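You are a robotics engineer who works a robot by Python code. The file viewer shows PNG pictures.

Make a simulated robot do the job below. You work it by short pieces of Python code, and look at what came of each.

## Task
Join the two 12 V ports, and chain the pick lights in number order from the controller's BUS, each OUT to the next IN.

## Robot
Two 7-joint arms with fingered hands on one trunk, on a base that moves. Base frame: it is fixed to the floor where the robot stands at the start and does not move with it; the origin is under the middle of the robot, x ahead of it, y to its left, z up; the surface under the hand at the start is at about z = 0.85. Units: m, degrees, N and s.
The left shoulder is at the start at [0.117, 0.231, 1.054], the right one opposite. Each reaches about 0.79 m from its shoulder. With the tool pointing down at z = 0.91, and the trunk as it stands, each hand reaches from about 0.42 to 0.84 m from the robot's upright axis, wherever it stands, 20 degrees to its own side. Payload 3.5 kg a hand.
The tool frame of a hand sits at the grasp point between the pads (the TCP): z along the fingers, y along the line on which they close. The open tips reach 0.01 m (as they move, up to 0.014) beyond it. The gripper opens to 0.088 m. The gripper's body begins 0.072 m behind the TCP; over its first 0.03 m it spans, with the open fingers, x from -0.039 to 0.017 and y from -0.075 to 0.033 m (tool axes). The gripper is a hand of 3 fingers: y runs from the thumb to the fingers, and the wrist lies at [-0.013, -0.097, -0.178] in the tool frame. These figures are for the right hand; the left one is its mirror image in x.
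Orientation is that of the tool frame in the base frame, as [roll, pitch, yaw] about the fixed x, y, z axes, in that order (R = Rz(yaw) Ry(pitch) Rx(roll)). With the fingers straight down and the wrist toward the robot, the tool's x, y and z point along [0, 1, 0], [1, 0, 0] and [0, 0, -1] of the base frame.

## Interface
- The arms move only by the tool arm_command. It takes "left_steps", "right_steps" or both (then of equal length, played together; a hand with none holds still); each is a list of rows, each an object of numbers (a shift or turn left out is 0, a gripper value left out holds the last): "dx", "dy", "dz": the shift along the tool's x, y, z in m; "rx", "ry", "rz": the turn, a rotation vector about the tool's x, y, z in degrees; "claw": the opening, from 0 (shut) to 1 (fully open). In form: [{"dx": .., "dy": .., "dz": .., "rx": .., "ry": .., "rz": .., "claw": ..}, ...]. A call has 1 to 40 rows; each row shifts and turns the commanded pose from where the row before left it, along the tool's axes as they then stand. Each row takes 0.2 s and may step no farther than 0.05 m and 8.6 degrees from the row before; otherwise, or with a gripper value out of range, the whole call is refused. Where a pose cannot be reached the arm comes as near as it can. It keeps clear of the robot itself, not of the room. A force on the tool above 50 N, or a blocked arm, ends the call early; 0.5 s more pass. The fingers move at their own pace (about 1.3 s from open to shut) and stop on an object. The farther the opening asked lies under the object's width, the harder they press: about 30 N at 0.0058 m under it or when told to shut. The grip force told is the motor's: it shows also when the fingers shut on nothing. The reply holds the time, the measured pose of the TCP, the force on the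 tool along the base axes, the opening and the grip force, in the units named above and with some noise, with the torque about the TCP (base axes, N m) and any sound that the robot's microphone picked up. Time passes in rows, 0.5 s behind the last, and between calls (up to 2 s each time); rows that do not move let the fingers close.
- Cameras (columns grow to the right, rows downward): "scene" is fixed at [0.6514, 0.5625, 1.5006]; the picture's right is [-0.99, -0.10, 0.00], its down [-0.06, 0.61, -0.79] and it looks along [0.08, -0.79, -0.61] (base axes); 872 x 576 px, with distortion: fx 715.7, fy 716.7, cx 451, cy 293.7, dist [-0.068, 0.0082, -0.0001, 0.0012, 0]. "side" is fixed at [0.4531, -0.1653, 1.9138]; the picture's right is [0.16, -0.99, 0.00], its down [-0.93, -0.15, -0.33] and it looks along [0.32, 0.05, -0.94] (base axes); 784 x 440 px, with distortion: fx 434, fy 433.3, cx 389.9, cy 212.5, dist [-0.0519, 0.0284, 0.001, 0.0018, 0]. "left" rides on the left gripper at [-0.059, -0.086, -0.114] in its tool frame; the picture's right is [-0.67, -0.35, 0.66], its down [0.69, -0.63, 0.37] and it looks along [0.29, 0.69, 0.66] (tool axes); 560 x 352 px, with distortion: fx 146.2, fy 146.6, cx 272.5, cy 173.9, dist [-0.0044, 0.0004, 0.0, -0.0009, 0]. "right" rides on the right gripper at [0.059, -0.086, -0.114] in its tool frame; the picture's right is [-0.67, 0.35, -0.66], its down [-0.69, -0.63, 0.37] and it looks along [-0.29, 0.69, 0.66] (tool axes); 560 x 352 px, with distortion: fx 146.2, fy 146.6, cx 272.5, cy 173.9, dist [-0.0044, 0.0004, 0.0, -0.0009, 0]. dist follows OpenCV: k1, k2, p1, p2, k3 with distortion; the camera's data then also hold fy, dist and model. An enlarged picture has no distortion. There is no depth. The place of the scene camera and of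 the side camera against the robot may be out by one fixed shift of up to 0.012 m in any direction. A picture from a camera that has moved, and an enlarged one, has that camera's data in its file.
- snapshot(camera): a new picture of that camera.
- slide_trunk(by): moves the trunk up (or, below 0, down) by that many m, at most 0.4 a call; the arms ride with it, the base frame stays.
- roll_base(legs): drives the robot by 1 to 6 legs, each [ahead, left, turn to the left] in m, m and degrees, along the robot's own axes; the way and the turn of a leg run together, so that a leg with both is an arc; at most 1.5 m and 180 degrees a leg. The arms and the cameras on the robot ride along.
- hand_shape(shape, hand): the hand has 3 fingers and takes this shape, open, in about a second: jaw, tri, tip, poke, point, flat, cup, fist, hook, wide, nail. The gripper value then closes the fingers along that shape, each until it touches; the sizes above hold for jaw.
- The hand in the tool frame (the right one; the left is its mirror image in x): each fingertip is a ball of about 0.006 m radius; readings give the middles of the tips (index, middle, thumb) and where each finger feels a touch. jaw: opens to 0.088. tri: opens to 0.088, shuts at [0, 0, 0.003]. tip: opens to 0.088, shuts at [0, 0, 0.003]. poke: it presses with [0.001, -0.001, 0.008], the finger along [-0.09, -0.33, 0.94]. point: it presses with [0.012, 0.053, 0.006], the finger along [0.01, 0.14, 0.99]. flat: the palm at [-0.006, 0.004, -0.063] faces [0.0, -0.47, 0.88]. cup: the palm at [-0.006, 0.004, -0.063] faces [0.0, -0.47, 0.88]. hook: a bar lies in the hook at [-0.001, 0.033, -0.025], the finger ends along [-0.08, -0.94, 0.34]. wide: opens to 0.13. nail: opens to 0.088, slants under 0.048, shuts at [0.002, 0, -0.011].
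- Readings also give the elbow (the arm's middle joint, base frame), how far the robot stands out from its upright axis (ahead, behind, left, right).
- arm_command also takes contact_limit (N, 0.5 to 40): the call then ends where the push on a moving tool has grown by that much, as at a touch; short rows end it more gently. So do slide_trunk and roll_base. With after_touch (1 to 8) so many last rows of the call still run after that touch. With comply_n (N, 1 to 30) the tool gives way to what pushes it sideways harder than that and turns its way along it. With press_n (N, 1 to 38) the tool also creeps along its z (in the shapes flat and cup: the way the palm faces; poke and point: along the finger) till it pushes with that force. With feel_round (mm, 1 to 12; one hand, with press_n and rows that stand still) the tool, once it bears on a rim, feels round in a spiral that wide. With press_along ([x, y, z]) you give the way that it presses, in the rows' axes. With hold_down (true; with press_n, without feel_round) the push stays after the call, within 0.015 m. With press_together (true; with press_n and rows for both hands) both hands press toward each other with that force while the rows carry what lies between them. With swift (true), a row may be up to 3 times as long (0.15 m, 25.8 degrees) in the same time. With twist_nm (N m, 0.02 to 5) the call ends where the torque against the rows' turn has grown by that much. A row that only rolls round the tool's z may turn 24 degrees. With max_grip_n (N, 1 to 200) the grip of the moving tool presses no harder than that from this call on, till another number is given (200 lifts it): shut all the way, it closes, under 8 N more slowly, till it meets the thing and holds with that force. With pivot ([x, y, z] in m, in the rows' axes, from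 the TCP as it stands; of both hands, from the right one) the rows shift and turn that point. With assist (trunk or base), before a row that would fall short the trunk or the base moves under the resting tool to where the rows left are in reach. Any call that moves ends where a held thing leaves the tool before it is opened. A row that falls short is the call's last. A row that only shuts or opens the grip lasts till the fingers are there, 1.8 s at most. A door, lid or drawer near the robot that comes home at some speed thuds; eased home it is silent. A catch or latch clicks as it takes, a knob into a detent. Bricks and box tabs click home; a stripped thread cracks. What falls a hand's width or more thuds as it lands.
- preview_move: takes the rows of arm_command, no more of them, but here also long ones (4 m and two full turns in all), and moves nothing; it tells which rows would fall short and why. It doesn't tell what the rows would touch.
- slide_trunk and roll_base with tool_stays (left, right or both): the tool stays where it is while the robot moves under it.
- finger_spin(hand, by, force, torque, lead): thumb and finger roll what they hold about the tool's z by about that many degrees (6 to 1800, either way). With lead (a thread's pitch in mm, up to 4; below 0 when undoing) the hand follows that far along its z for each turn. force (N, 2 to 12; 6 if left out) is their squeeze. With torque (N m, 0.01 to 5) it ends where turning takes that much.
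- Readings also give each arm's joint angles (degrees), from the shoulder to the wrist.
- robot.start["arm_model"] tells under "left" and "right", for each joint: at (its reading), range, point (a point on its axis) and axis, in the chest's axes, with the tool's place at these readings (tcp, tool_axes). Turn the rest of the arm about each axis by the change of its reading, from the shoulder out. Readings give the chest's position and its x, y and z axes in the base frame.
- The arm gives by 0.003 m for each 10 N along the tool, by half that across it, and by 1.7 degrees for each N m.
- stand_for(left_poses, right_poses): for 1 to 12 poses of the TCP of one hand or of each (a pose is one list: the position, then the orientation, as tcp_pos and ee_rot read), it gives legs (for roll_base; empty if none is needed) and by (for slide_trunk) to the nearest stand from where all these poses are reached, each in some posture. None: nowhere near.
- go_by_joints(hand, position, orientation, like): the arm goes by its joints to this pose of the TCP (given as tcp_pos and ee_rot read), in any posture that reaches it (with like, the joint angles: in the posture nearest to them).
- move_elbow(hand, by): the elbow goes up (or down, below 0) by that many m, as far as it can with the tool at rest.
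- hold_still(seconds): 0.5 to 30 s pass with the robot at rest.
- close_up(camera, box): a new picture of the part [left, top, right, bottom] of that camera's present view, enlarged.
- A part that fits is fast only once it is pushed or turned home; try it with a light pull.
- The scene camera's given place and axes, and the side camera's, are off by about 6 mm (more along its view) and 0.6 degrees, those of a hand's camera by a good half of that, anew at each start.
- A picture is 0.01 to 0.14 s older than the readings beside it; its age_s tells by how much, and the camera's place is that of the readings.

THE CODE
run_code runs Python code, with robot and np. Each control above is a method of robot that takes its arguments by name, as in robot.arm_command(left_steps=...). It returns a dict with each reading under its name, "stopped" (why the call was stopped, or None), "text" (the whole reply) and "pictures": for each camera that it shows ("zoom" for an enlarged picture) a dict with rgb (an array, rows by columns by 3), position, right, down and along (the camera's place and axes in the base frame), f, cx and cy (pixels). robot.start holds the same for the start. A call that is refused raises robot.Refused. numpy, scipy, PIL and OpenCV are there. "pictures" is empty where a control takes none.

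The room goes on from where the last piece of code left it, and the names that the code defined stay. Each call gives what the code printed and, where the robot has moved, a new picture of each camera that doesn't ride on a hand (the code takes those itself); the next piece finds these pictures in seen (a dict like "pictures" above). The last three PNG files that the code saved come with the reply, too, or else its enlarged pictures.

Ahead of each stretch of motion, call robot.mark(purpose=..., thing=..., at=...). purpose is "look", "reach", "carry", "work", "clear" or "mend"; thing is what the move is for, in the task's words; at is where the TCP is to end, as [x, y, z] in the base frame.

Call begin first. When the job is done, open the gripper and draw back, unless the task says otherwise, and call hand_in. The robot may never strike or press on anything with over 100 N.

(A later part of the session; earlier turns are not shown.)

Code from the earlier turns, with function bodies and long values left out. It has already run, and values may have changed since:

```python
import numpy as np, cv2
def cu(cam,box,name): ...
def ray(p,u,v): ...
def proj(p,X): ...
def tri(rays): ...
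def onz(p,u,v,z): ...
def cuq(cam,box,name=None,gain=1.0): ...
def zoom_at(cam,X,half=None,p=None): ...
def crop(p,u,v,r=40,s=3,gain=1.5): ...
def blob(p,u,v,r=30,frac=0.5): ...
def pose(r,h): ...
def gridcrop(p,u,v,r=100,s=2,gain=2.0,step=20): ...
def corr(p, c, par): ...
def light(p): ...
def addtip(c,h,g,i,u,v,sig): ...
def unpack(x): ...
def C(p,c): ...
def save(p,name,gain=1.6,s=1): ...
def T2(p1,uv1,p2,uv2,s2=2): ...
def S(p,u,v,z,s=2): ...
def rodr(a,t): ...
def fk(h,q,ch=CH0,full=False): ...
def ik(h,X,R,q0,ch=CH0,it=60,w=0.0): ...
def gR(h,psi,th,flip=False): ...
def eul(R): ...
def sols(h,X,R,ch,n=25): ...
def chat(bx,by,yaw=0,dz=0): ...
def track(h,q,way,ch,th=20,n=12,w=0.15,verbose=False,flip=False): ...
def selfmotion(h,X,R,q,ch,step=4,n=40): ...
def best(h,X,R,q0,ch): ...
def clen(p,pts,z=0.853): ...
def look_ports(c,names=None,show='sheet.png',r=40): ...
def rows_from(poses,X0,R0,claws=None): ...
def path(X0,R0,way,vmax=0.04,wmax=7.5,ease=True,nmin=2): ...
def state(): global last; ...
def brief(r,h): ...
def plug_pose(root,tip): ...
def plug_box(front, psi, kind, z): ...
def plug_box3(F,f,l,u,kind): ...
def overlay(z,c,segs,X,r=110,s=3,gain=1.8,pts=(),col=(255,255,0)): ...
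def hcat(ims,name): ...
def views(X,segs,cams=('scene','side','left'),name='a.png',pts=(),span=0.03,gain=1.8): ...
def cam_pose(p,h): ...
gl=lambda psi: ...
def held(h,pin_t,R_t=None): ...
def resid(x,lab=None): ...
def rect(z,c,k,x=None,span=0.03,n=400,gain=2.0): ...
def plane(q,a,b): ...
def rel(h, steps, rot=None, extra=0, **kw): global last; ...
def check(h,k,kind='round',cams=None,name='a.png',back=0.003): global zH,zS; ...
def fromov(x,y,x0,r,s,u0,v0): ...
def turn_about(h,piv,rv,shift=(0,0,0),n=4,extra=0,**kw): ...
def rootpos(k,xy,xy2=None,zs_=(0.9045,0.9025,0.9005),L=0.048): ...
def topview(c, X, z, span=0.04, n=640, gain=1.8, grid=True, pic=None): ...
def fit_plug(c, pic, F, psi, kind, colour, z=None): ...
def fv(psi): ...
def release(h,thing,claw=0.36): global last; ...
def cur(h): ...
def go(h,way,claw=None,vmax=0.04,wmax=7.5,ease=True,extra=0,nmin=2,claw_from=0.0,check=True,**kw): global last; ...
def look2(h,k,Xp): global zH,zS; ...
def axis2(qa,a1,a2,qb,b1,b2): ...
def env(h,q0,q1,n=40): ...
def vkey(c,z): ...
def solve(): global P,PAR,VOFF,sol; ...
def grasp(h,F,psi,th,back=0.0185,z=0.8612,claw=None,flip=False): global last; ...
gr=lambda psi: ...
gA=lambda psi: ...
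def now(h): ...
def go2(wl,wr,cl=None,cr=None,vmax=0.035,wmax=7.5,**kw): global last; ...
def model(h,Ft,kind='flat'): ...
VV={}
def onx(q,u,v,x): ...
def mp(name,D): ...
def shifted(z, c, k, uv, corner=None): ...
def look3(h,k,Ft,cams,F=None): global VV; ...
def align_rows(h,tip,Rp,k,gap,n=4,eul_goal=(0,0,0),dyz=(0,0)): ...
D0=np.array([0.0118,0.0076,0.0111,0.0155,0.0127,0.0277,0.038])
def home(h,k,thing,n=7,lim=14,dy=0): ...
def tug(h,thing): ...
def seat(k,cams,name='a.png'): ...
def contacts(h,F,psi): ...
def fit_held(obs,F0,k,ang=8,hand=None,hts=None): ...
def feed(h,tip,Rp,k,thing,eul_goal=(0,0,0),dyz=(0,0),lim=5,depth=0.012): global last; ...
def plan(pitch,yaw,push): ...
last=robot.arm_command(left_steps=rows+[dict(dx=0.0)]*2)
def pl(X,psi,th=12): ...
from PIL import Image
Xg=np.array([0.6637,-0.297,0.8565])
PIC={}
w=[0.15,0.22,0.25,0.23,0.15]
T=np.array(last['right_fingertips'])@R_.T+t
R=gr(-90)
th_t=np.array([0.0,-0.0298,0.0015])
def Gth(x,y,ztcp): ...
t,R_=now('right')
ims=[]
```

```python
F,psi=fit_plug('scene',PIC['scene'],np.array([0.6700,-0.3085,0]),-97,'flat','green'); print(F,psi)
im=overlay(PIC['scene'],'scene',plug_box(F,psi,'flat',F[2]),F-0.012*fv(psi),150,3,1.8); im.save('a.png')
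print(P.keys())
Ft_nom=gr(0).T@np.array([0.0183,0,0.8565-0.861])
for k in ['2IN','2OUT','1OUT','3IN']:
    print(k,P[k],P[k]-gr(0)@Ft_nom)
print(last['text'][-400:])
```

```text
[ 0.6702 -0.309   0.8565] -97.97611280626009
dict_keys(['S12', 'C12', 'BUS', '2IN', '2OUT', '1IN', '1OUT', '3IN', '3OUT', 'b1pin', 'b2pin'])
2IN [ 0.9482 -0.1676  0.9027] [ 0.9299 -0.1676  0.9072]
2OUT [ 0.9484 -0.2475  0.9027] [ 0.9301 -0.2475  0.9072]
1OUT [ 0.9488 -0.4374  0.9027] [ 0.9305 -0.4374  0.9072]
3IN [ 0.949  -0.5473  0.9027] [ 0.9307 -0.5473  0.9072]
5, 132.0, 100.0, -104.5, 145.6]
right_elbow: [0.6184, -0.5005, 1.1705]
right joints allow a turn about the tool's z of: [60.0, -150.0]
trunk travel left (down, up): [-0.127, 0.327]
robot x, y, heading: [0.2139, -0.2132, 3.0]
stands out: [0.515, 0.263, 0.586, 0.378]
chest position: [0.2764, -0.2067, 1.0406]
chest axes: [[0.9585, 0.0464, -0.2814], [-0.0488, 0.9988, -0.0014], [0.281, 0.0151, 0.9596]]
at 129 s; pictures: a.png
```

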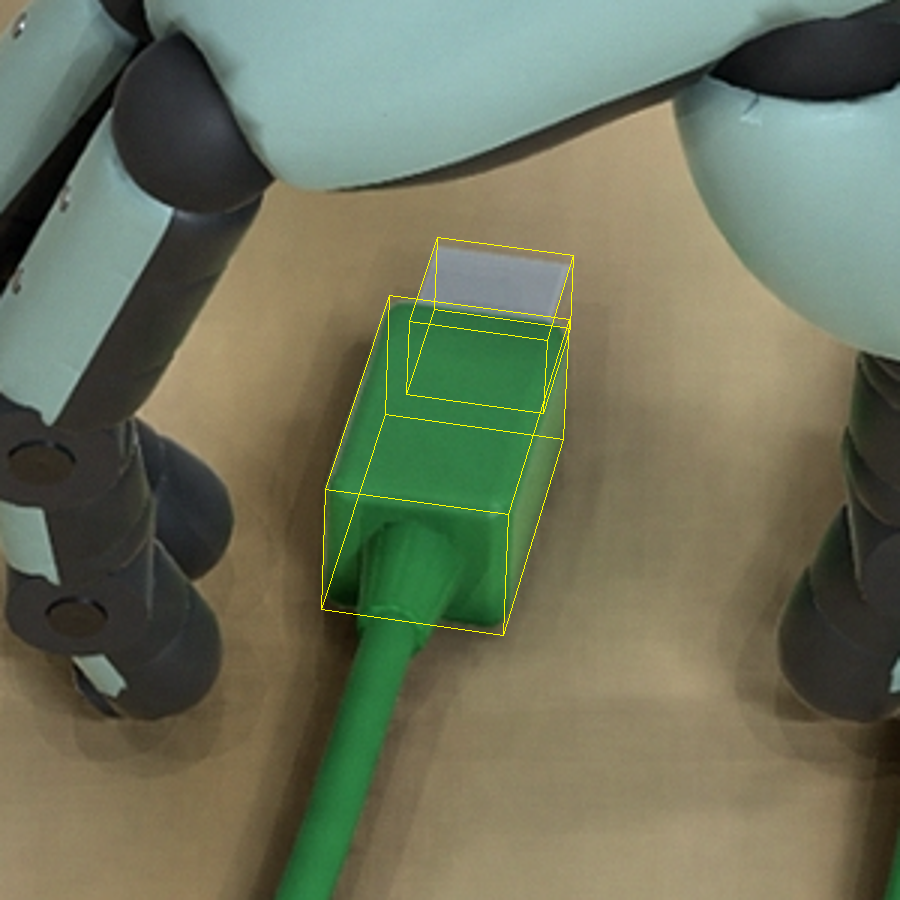

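```python
TA=14
G=F-0.0180*fv(psi); G[2]=0.8612
robot.mark(purpose="reach",thing="green cable's first plug",at=[float(v) for v in G])
r=go('right',[(np.array([0.6725,-0.276,0.8635]),gR('right',-93,12.5)),(G,gr(psi))],claw=0.34,claw_from=0.4,vmax=0.009,wmax=3,contact_limit=3)
contacts('right',F,psi)
im,pic,raw=topview('scene',F-0.012*fv(psi),0.8629,0.04,640)
F2,psi2=fit_plug('scene',pic,F,psi,'flat','green'); print(F2,psi2)
im.save('a.png')
```

```text
5 rows; aim [ 0.6727 -0.2912  0.8612] [180.      14.      82.0239]
t 130.9 right tcp [ 0.672  -0.2919  0.8612] rot [179.9, 14.3, 82.4] F [0.1, 0.3, 0.2] T [-0.02, 0.0, 0.0] open 0.0283 grip 0.0
  tips [[0.0054, 0.0195, 0.0021], [-0.0094, 0.0199, 0.0034], [0.0004, -0.0183, 0.0022]] q [127.8, 47.5, -104.3, 130.7, 104.7, -106.9, 150.5] elbow [0.6173, -0.4963, 1.1825] stopped None
  >> right joints allow a turn about the tool's z of: [60.0, -160.0]
tips in plug frame mm [[-22.5, 19.9, 1.1], [-7.8, 20.4, 3.5], [-17.4, -17.9, 2.2]]
[ 0.6707 -0.3094  0.8565] -100.4786798230792
at 131 s; pictures: scene, side, a.png
```

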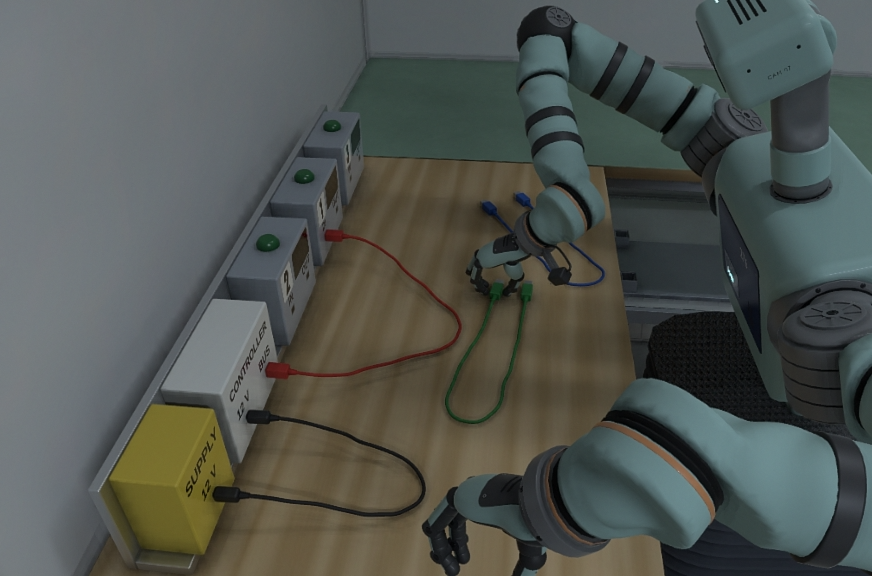

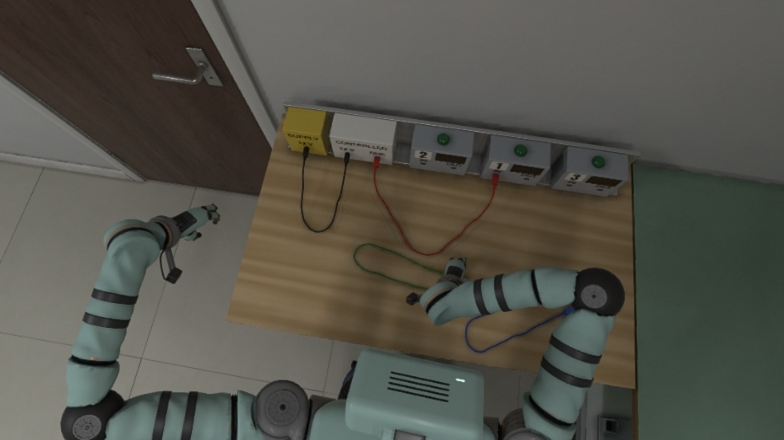

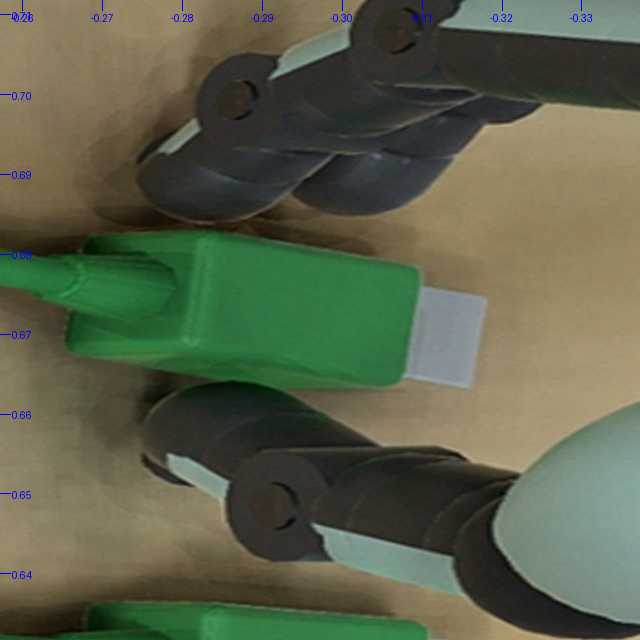

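```python
last=robot.arm_command(right_steps=[dict(claw=0.0)],max_grip_n=25); brief(last,'right')
im,pic,raw=topview('scene',F-0.012*fv(psi),0.8629,0.04,640)
F,psi=fit_plug('scene',pic,F2,psi2,'flat','green'); print(F,psi)
contacts('right',F,psi)
im2,pic2,raw=topview('right',F-0.012*fv(psi),0.8629,0.04,640)
hcat([im,im2],'a.png')
t,R=now('right'); F_t=R.T@(F-t); print(F_t)
# preview only
def pv(h,way):
    X0,R0=pose(last,h); ps=path(X0,R0,way,0.05,8,False,2); 
    if len(ps)>40: ps=ps[::2]+[ps[-1]]
    print(robot.preview_move(**{h+'_steps':rows_from(ps,X0,R0)})['text'][:700])
pre=P['2IN']-[0.0255,0,0]-gr(0)@F_t
pv('right',[(t+[0,0,0.05],R),(pre-[0.03,0,0],gr(0)),(pre+[0.0255+0.014,0,0],gr(0))])
```

```text
t 132.2 right tcp [ 0.6719 -0.2918  0.8614] rot [179.9, 14.3, 82.4] F [0.3, 0.4, 1.1] T [0.03, 0.03, 0.02] open 0.0103 grip 24.7
  tips [[0.0046, 0.0095, 0.0045], [-0.0082, 0.01, 0.0025], [-0.0003, -0.012, 0.0023]] q [127.8, 47.5, -104.2, 130.7, 104.8, -106.9, 150.5] elbow [0.6173, -0.4963, 1.1825] stopped None
  >> left_mean force: [-0.3, 0.02, -0.05]
  >> right_mean force: [0.72, 0.1, 0.94]
  >> right_touch: [[0.005, 0.0068, 0.0036], [-0.01, 0.0061, 0.003], [-0.0003, -0.0099, 0.002]]
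  >> right joints allow a turn about the tool's z of: [60.0, -160.0]
[ 0.6684 -0.3097  0.8565] -98.58604618897814
tips in plug frame mm [[-22.2, 11.3, -0.8], [-10.3, 12.0, 4.3], [-17.6, -10.2, 2.5]]
touch [[-22.7, 8.6, -0.1], [-8.3, 8.1, 4.2], [-17.7, -8.1, 2.8]]
[-0.0169 -0.0021  0.0091]
every row is in reach
right fingertips at the last pose, as now bent (base frame): [[0.941, -0.157, 0.903], [0.954, -0.156, 0.907], [0.945, -0.179, 0.906]]
at 132 s; pictures: scene, side, a.png
```

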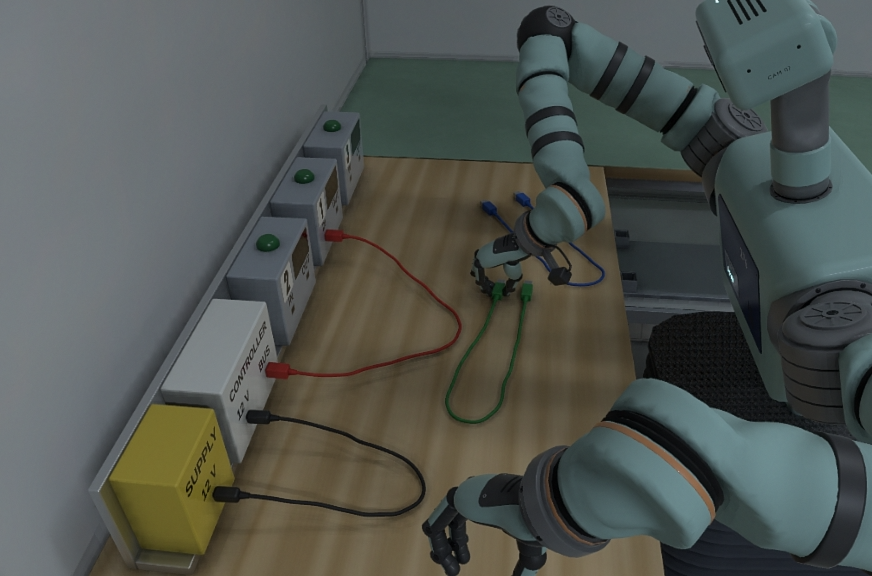

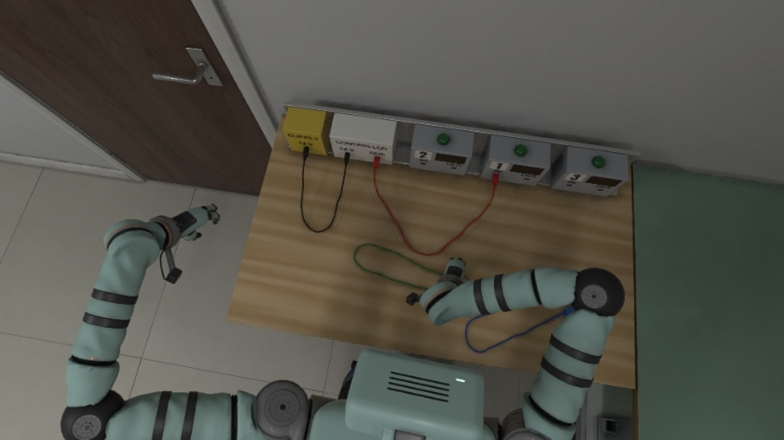

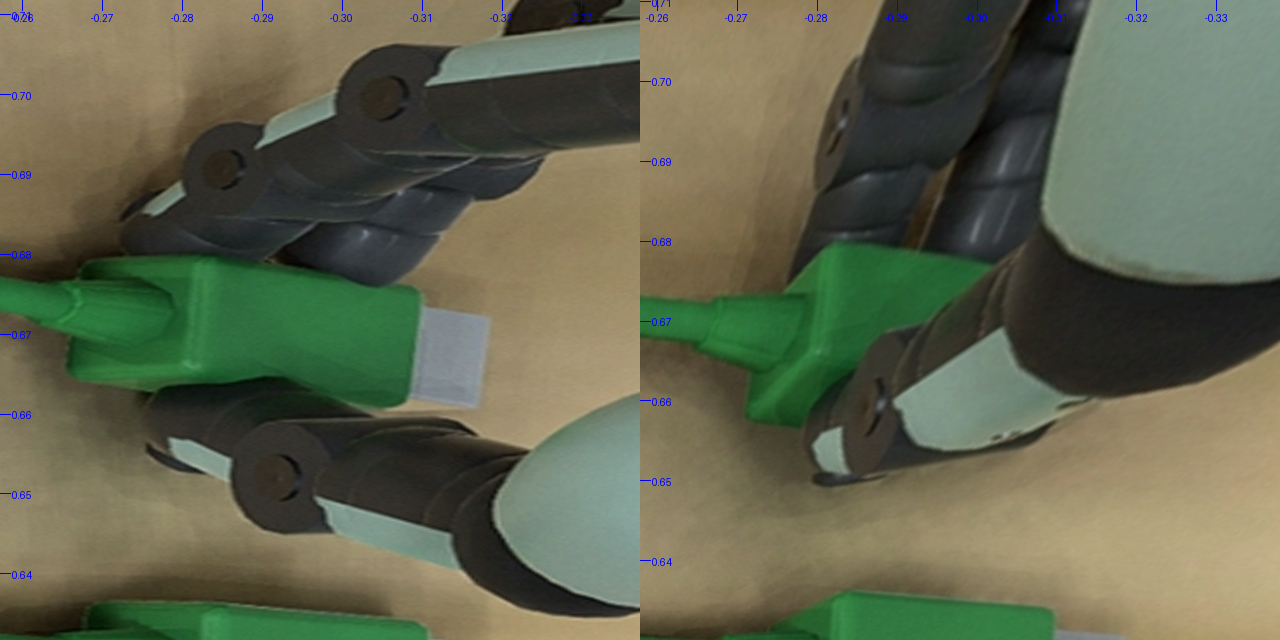

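```python
t,R=now('right'); Rg=gr(1.0)
pre=P['2IN']-[0.0255,0,0]-Rg@F_t
robot.mark(purpose="carry",thing="green cable's first plug to light 2 IN",at=[float(v) for v in pre])
r=go('right',[(t+[0.004,0.002,0.03],gr(-94)),(np.array([0.76,-0.235,0.925]),gr(-50)),(pre+[-0.04,-0.004,0.004],gr(-6)),(pre,Rg)],vmax=0.03,wmax=7.5)
Fm=look3('right','2IN',F_t,('scene','side'))
```

```text
16 rows; aim [ 0.9041 -0.1658  0.9074] [-180.   14. -179.]
t 135.9 right tcp [ 0.9042 -0.1671  0.9072] rot [-179.9, 13.9, -179.3] F [-0.3, 0.8, 0.5] T [0.0, 0.01, -0.06] open 0.0072 grip 25.3
  tips [[0.0036, 0.0093, 0.0041], [-0.0096, 0.0095, 0.0025], [0.0011, -0.0128, 0.0021]] q [102.1, 31.2, -61.2, 52.8, 122.6, -75.7, -32.0] elbow [0.6509, -0.4453, 1.0488] stopped None
  >> right_touch: [[0.0051, 0.0065, 0.0039], [-0.009, 0.0062, 0.0035], [0.0014, -0.01, 0.0023]]
  >> right joints allow a turn about the tool's z of: [160.0, -20.0]
scene px/mm 4.38 port [[389.7871 325.6566]]
side px/mm 2.33 port [[399.8046 186.3801]]
right [[320.0171 213.3568]]
at 136 s; pictures: scene, side, a.png, b.png
```

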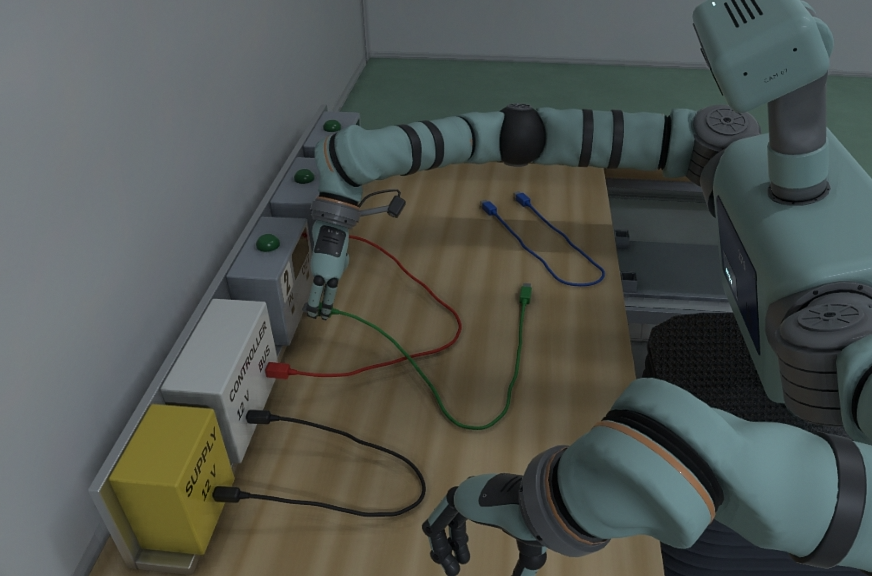

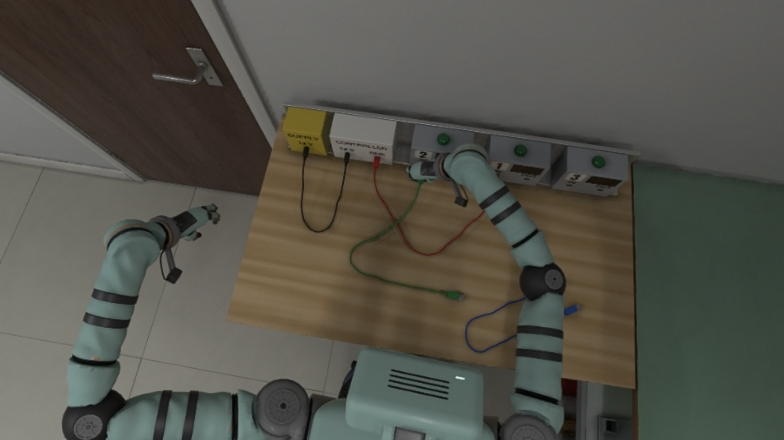

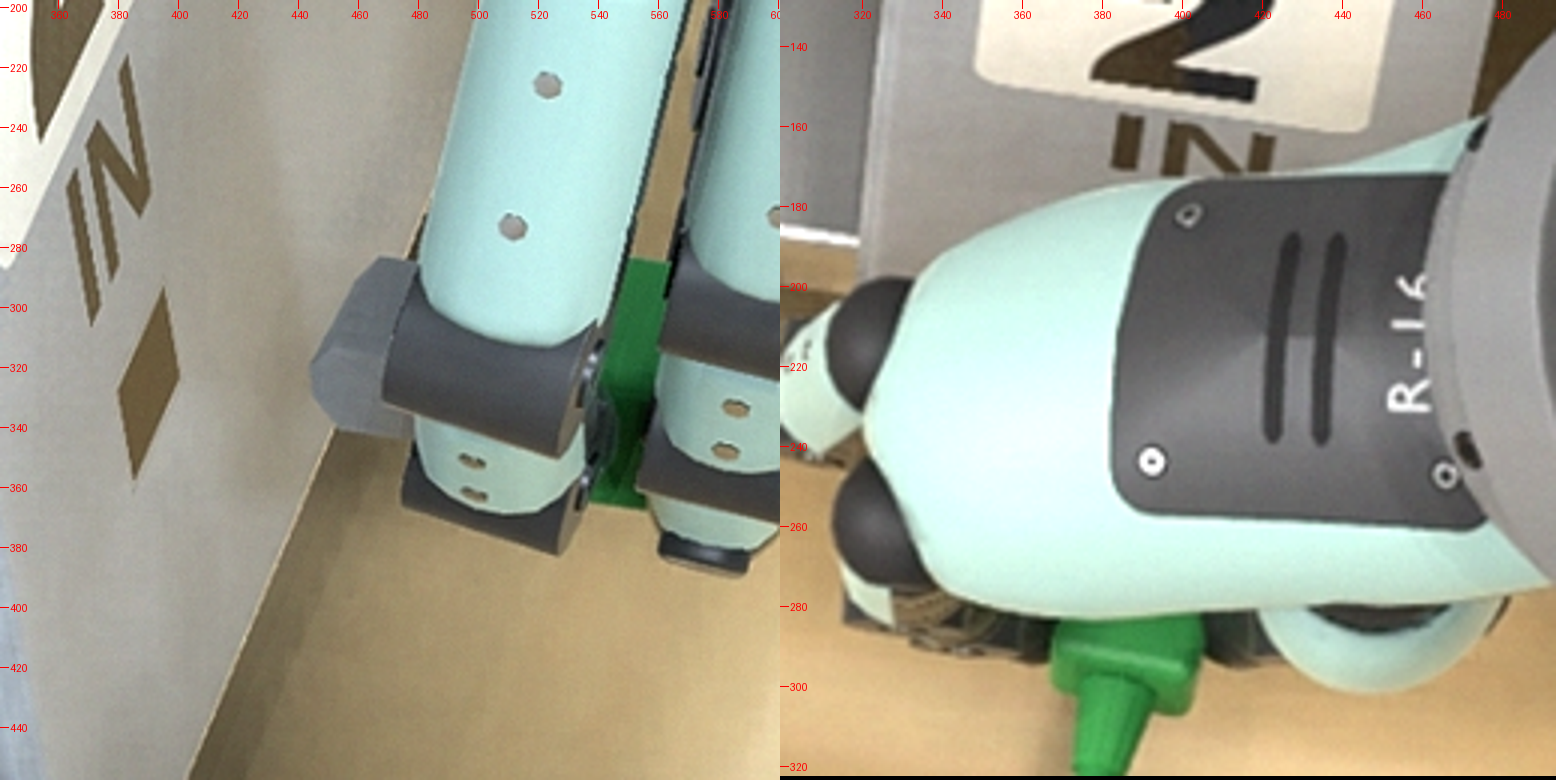

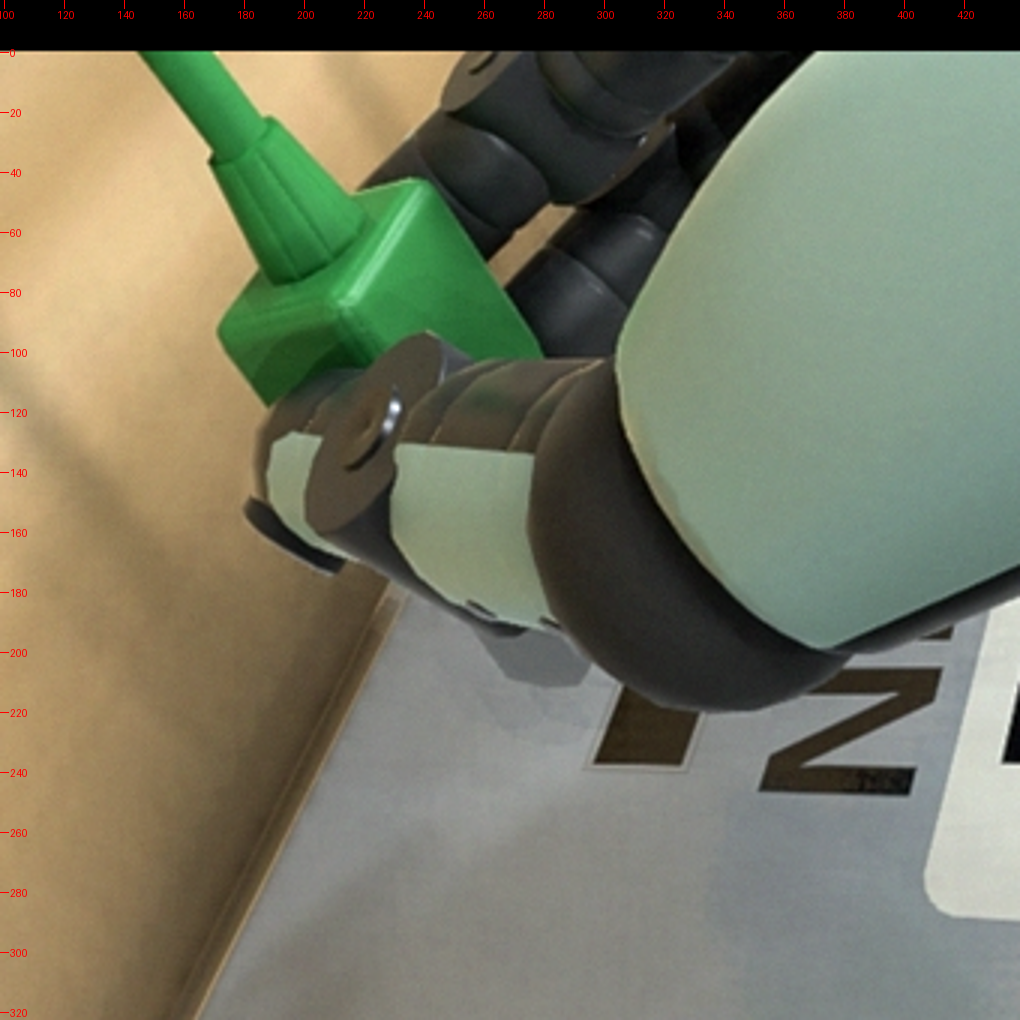

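```python
print(D0)
names=['ctl','ctr','cbl','cbr','ftl','ftr','fbl','fbr','rtl','rtr','rbl','rbr','root']
def pred(F,R=np.eye(3),cams=('scene','side','right')):
    for c in cams:
        q=C(VV[c],c); print(c,{n:tuple(proj(q,F+R@mp(n,D0))[0].round(1).tolist()) for n in names})
pred(Fm)
hcat([gridcrop(VV['scene'],470,315,50,8,2.4,10),gridcrop(VV['side'],388,295,33,12,2.2,10)],'a.png')
hcat([gridcrop(VV['right'],215,75,57,7,2.4,10),gridcrop(VV['right'],295,215,50,8,2.4,10)],'b.png')
```

```text
[0.0118 0.0076 0.0111 0.0155 0.0127 0.0277 0.038 ]
scene {'ctl': (440.2, 329.7), 'ctr': (453.7, 298.2), 'cbl': (444.6, 355.3), 'cbr': (458.0, 323.7), 'ftl': (486.2, 329.2), 'ftr': (502.4, 289.9), 'fbl': (492.7, 369.3), 'fbr': (508.8, 329.9), 'rtl': (601.0, 335.8), 'rtr': (615.9, 296.4), 'rbl': (606.7, 376.0), 'rbr': (621.5, 336.4), 'root': (656.7, 338.7)}
side {'ctl': (385.2, 209.7), 'ctr': (412.3, 213.7), 'cbl': (384.0, 217.1), 'cbr': (410.9, 221.1), 'ftl': (378.6, 231.2), 'ftr': (412.5, 236.2), 'fbl': (376.8, 242.6), 'fbr': (410.3, 247.5), 'rtl': (369.9, 288.0), 'rtr': (404.1, 293.1), 'rbl': (368.2, 298.9), 'rbr': (401.9, 304.0), 'root': (382.6, 318.8)}
right {'ctl': (312.0, 162.6), 'ctr': (295.5, 202.5), 'cbl': (287.7, 163.9), 'cbr': (270.4, 202.9), 'ftl': (298.7, 126.2), 'ftr': (276.3, 175.8), 'fbl': (260.4, 129.7), 'fbr': (236.6, 177.5), 'rtl': (240.7, 45.2), 'rtr': (212.4, 92.9), 'rbl': (202.3, 52.4), 'rbr': (172.6, 98.5), 'root': (180.2, 36.2)}
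at 136 s; pictures: a.png, b.png
```

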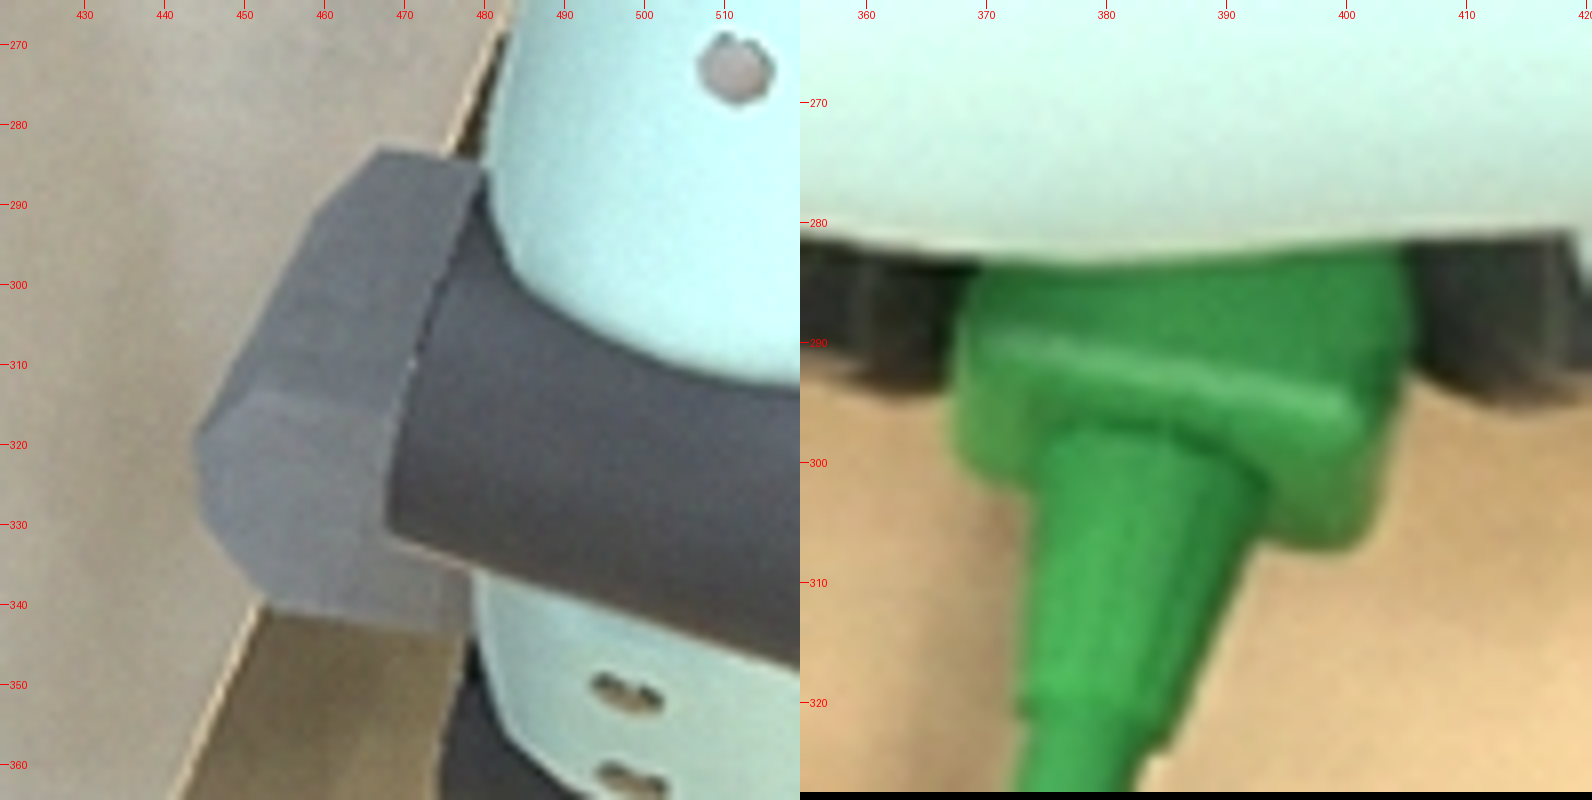

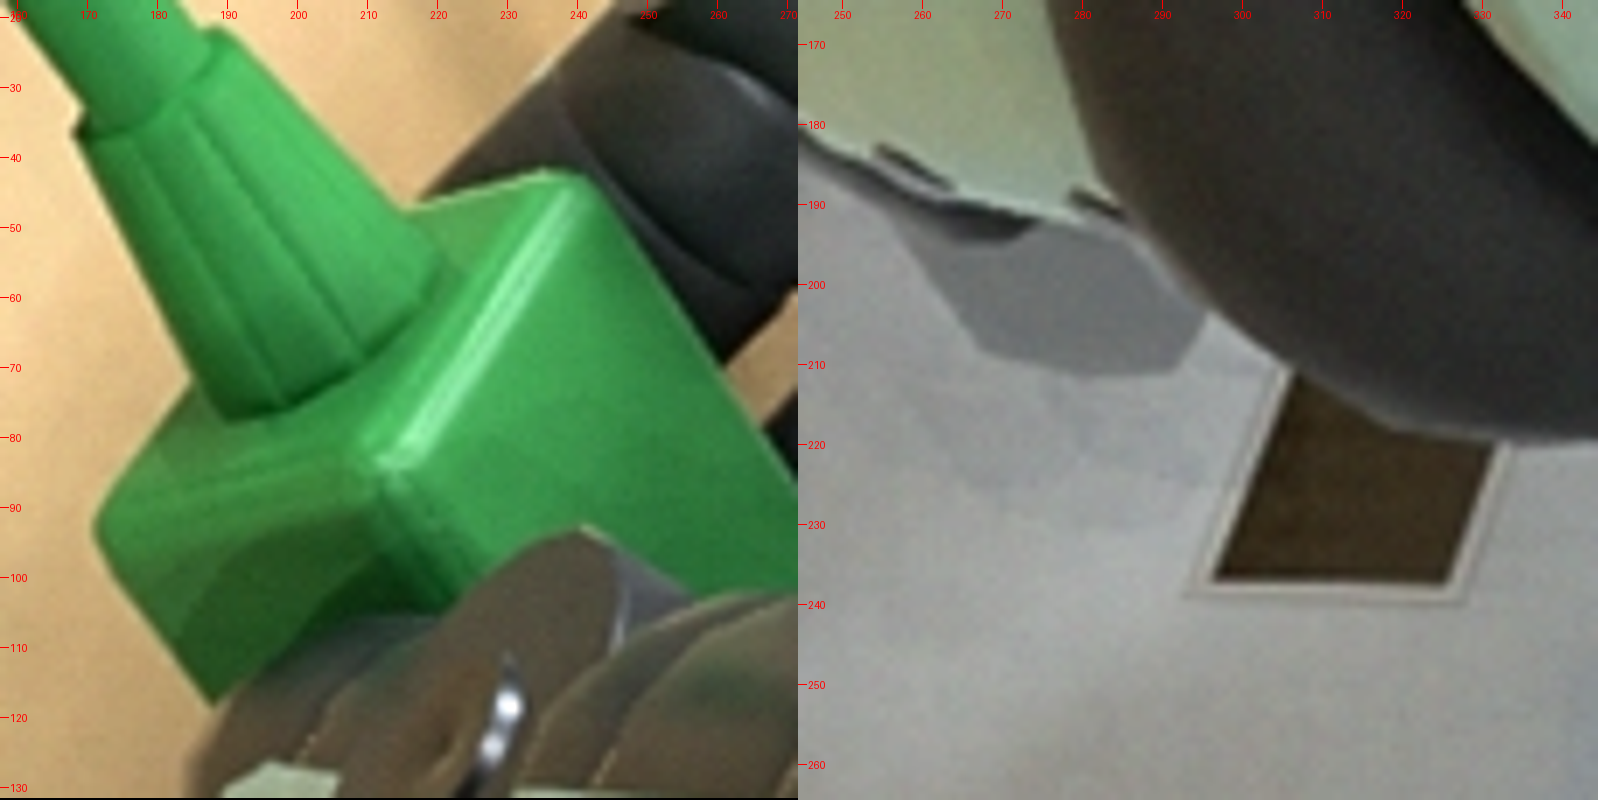

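```python
k='2IN'
qs=shifted(VV['scene'],'scene',k,(390,326.7)); qh=shifted(VV['right'],'right',k,(296.2,237.2),'br')
obs=[(qs,.0003,dict(ctl=(451.3,313.8),ctr=(466.7,283),cbl=(453.5,340.3))),
     (qh,.0005,dict(rtl=(239.5,42),rtr=(211,84),rbr=(171,93),root=(178,29),cbr=(267.3,208.5),ctr=(295,203.5)))]
Fh,Rp,tip,D=fit_held(obs,Fm,k,hand='right')
obs2=obs+[(C(VV['side'],'side'),.0008,dict(rtl=(369.5,289),rtr=(402.5,294.5),rbl=(367,301),rbr=(401,307),root=(380.7,322.3)))]
Fh2,Rp2,tip2,D=fit_held(obs2,Fm,k,hand='right')
Fh3,Rp3,tip3,D=fit_held(obs2,Fm,k)
```

```text
scene shift mm [ 0.1 -0.1  0.2]
right shift mm [-0.2  0.4  0.1]
roll,pitch(down),yaw [-1.  -2.9 -4.6] +- [1.9 0.9 0.9] port - tip end mm [14.5  4.1 -2.6] +- [0.3 0.3 0.3] chi2 9.5 17
[-0.7  0.7  0.6  0.1 -0.1 -0.1 -0.1 -0.6 -0.7 -0.2 -0.4 -0.2 -0.1 -0.4  0.9 -0.3 -0.1  1.1  1.1 -1.6]
tips in plug frame [[-20.2, 11.6, -1.1], [-7.6, 12.8, 3.0], [-16.1, -10.3, 0.9]]
roll,pitch(down),yaw [-1.  -2.6 -4.5] +- [1.8 0.8 0.7] port - tip end mm [14.5  4.  -2.6] +- [0.2 0.2 0.3] chi2 11.6 27
[-0.8  0.7  0.5  0.1 -0.  -0.1  0.1 -0.5 -0.5 -0.  -0.3 -0.2  0.1 -0.3  0.9 -0.3 -0.1  1.2 -0.2  0.5  0.   1.2  0.3 -0.2  0.1  0.2 -0.4 -0.1  1.1
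 -1.6]
tips in plug frame [[-20.2, 11.6, -1.2], [-7.6, 12.9, 3.0], [-16.1, -10.2, 0.8]]
roll,pitch(down),yaw [-0.6 -2.  -4. ] +- [1.8 0.9 0.7] port - tip end mm [14.6  4.  -2.6] +- [0.2 0.2 0.3] chi2 6.9 25
[-0.6  0.5  0.4  0.1  0.3 -0.2  0.3 -0.5 -0.3  0.1 -0.2 -0.2  0.3 -0.3  0.9 -0.5 -0.   1.2  0.   0.5  0.3  1.1  0.5 -0.2  0.3  0.2 -0.1 -0.1]
at 136 s; pictures: none, as the robot has not moved
```

```python
feed('right',tip2,Rp2,k,"green cable's first plug into light 2 IN")
seat(k,('scene','side','right'))
```

```text
right hand would fall short: row 11 (row 11: the arm is stretched; short by 0.003 m and 0.0 degrees; the last pose is in reach with the trunk moved by -0.05 m; with assist the robot looks for a place from which the rows are in reach)
right fingertips at the last pose, as now bent (base frame): [[0.927, -0.156, 0.902], [0.941, -0.155, 0.906], [0.932, -0.178, 0.904]]
at 136 s; pictures: scene, side, a.png
```

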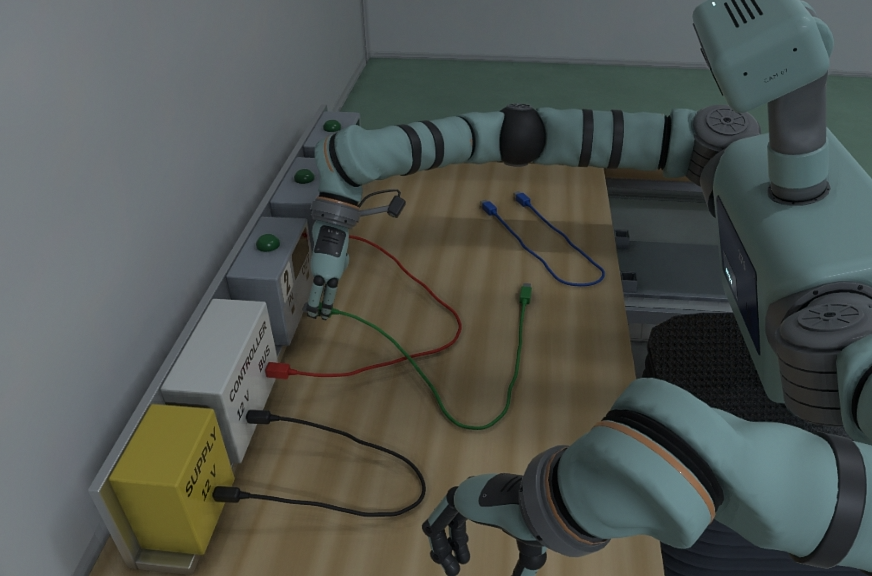

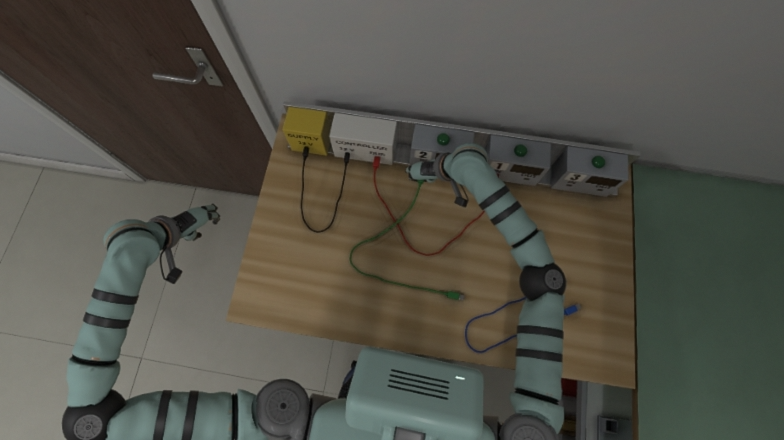

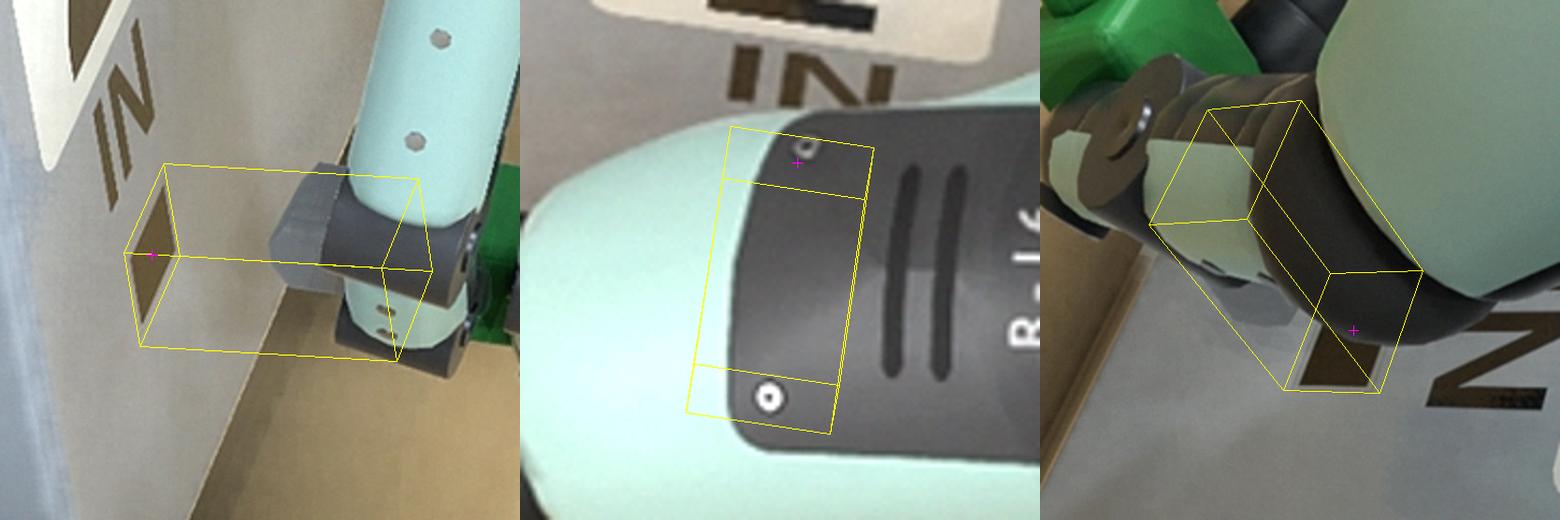

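```python
t0,R0=now('right'); Rt=R0.T@Rp2; tipt=R0.T@(tip2-t0); F_t2=R0.T@(Fh2-t0)
robot.mark(purpose="carry",thing="green cable's first plug to light 2 IN",at=[float(v) for v in t0])
last=robot.slide_trunk(by=-0.055,tool_stays='right'); brief(last,'right'); print(last['chest position'],last['left_tcp_pos'],last['left_wrist_force'])
t,R=now('right')
Fm=look3('right','2IN',F_t2,('scene','side'),F=t+R@F_t2)
pred(Fm,R@Rt,('scene','right'))
hcat([gridcrop(VV['scene'],440,320,66,6,2.4,10)],'a.png')
hcat([gridcrop(VV['right'],215,75,57,7,2.4,10),gridcrop(VV['right'],295,215,50,8,2.4,10)],'b.png')
```

```text
t 137.5 right tcp [ 0.9041 -0.1673  0.9089] rot [-179.9, 14.1, -179.4] F [-0.1, 0.0, -0.5] T [0.01, 0.04, 0.0] open 0.0075 grip 25.2
  tips [[0.0036, 0.0093, 0.0041], [-0.0096, 0.0095, 0.0025], [0.0011, -0.0128, 0.0021]] q [113.0, 38.4, -61.2, 62.2, 125.5, -80.7, -21.5] elbow [0.6744, -0.4628, 1.0228] stopped None
  >> right_touch: [[0.0046, 0.0068, 0.0039], [-0.0104, 0.006, 0.0031], [-0.0003, -0.0085, 0.0014]]
[0.3056, -0.2039, 0.9733] [0.6616, 0.2816, 0.9753] [0.9, -0.4, 0.2]
scene px/mm 4.42 port [[380.131  344.0147]]
side px/mm 2.34 port [[393.8753 186.4725]]
right [[312.5497 211.7636]]
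scene {'ctl': (438.2, 325.6), 'ctr': (455.6, 293.7), 'cbl': (441.3, 351.0), 'cbr': (458.5, 319.0), 'ftl': (483.6, 329.6), 'ftr': (504.7, 289.7), 'fbl': (488.0, 369.3), 'fbr': (508.9, 329.4), 'rtl': (597.2, 346.6), 'rtr': (617.1, 306.5), 'rbl': (600.8, 386.4), 'rbr': (620.5, 346.1), 'root': (654.0, 353.1)}
right {'ctl': (312.6, 165.6), 'ctr': (294.5, 204.2), 'cbl': (288.0, 168.3), 'cbr': (269.0, 205.9), 'ftl': (298.5, 125.6), 'ftr': (274.0, 172.8), 'fbl': (260.2, 131.5), 'fbr': (234.1, 177.0), 'rtl': (239.2, 37.5), 'rtr': (208.5, 80.8), 'rbl': (201.2, 47.5), 'rbr': (169.1, 89.6), 'root': (177.8, 25.1)}
at 137 s; pictures: scene, side, a.png, b.png
```

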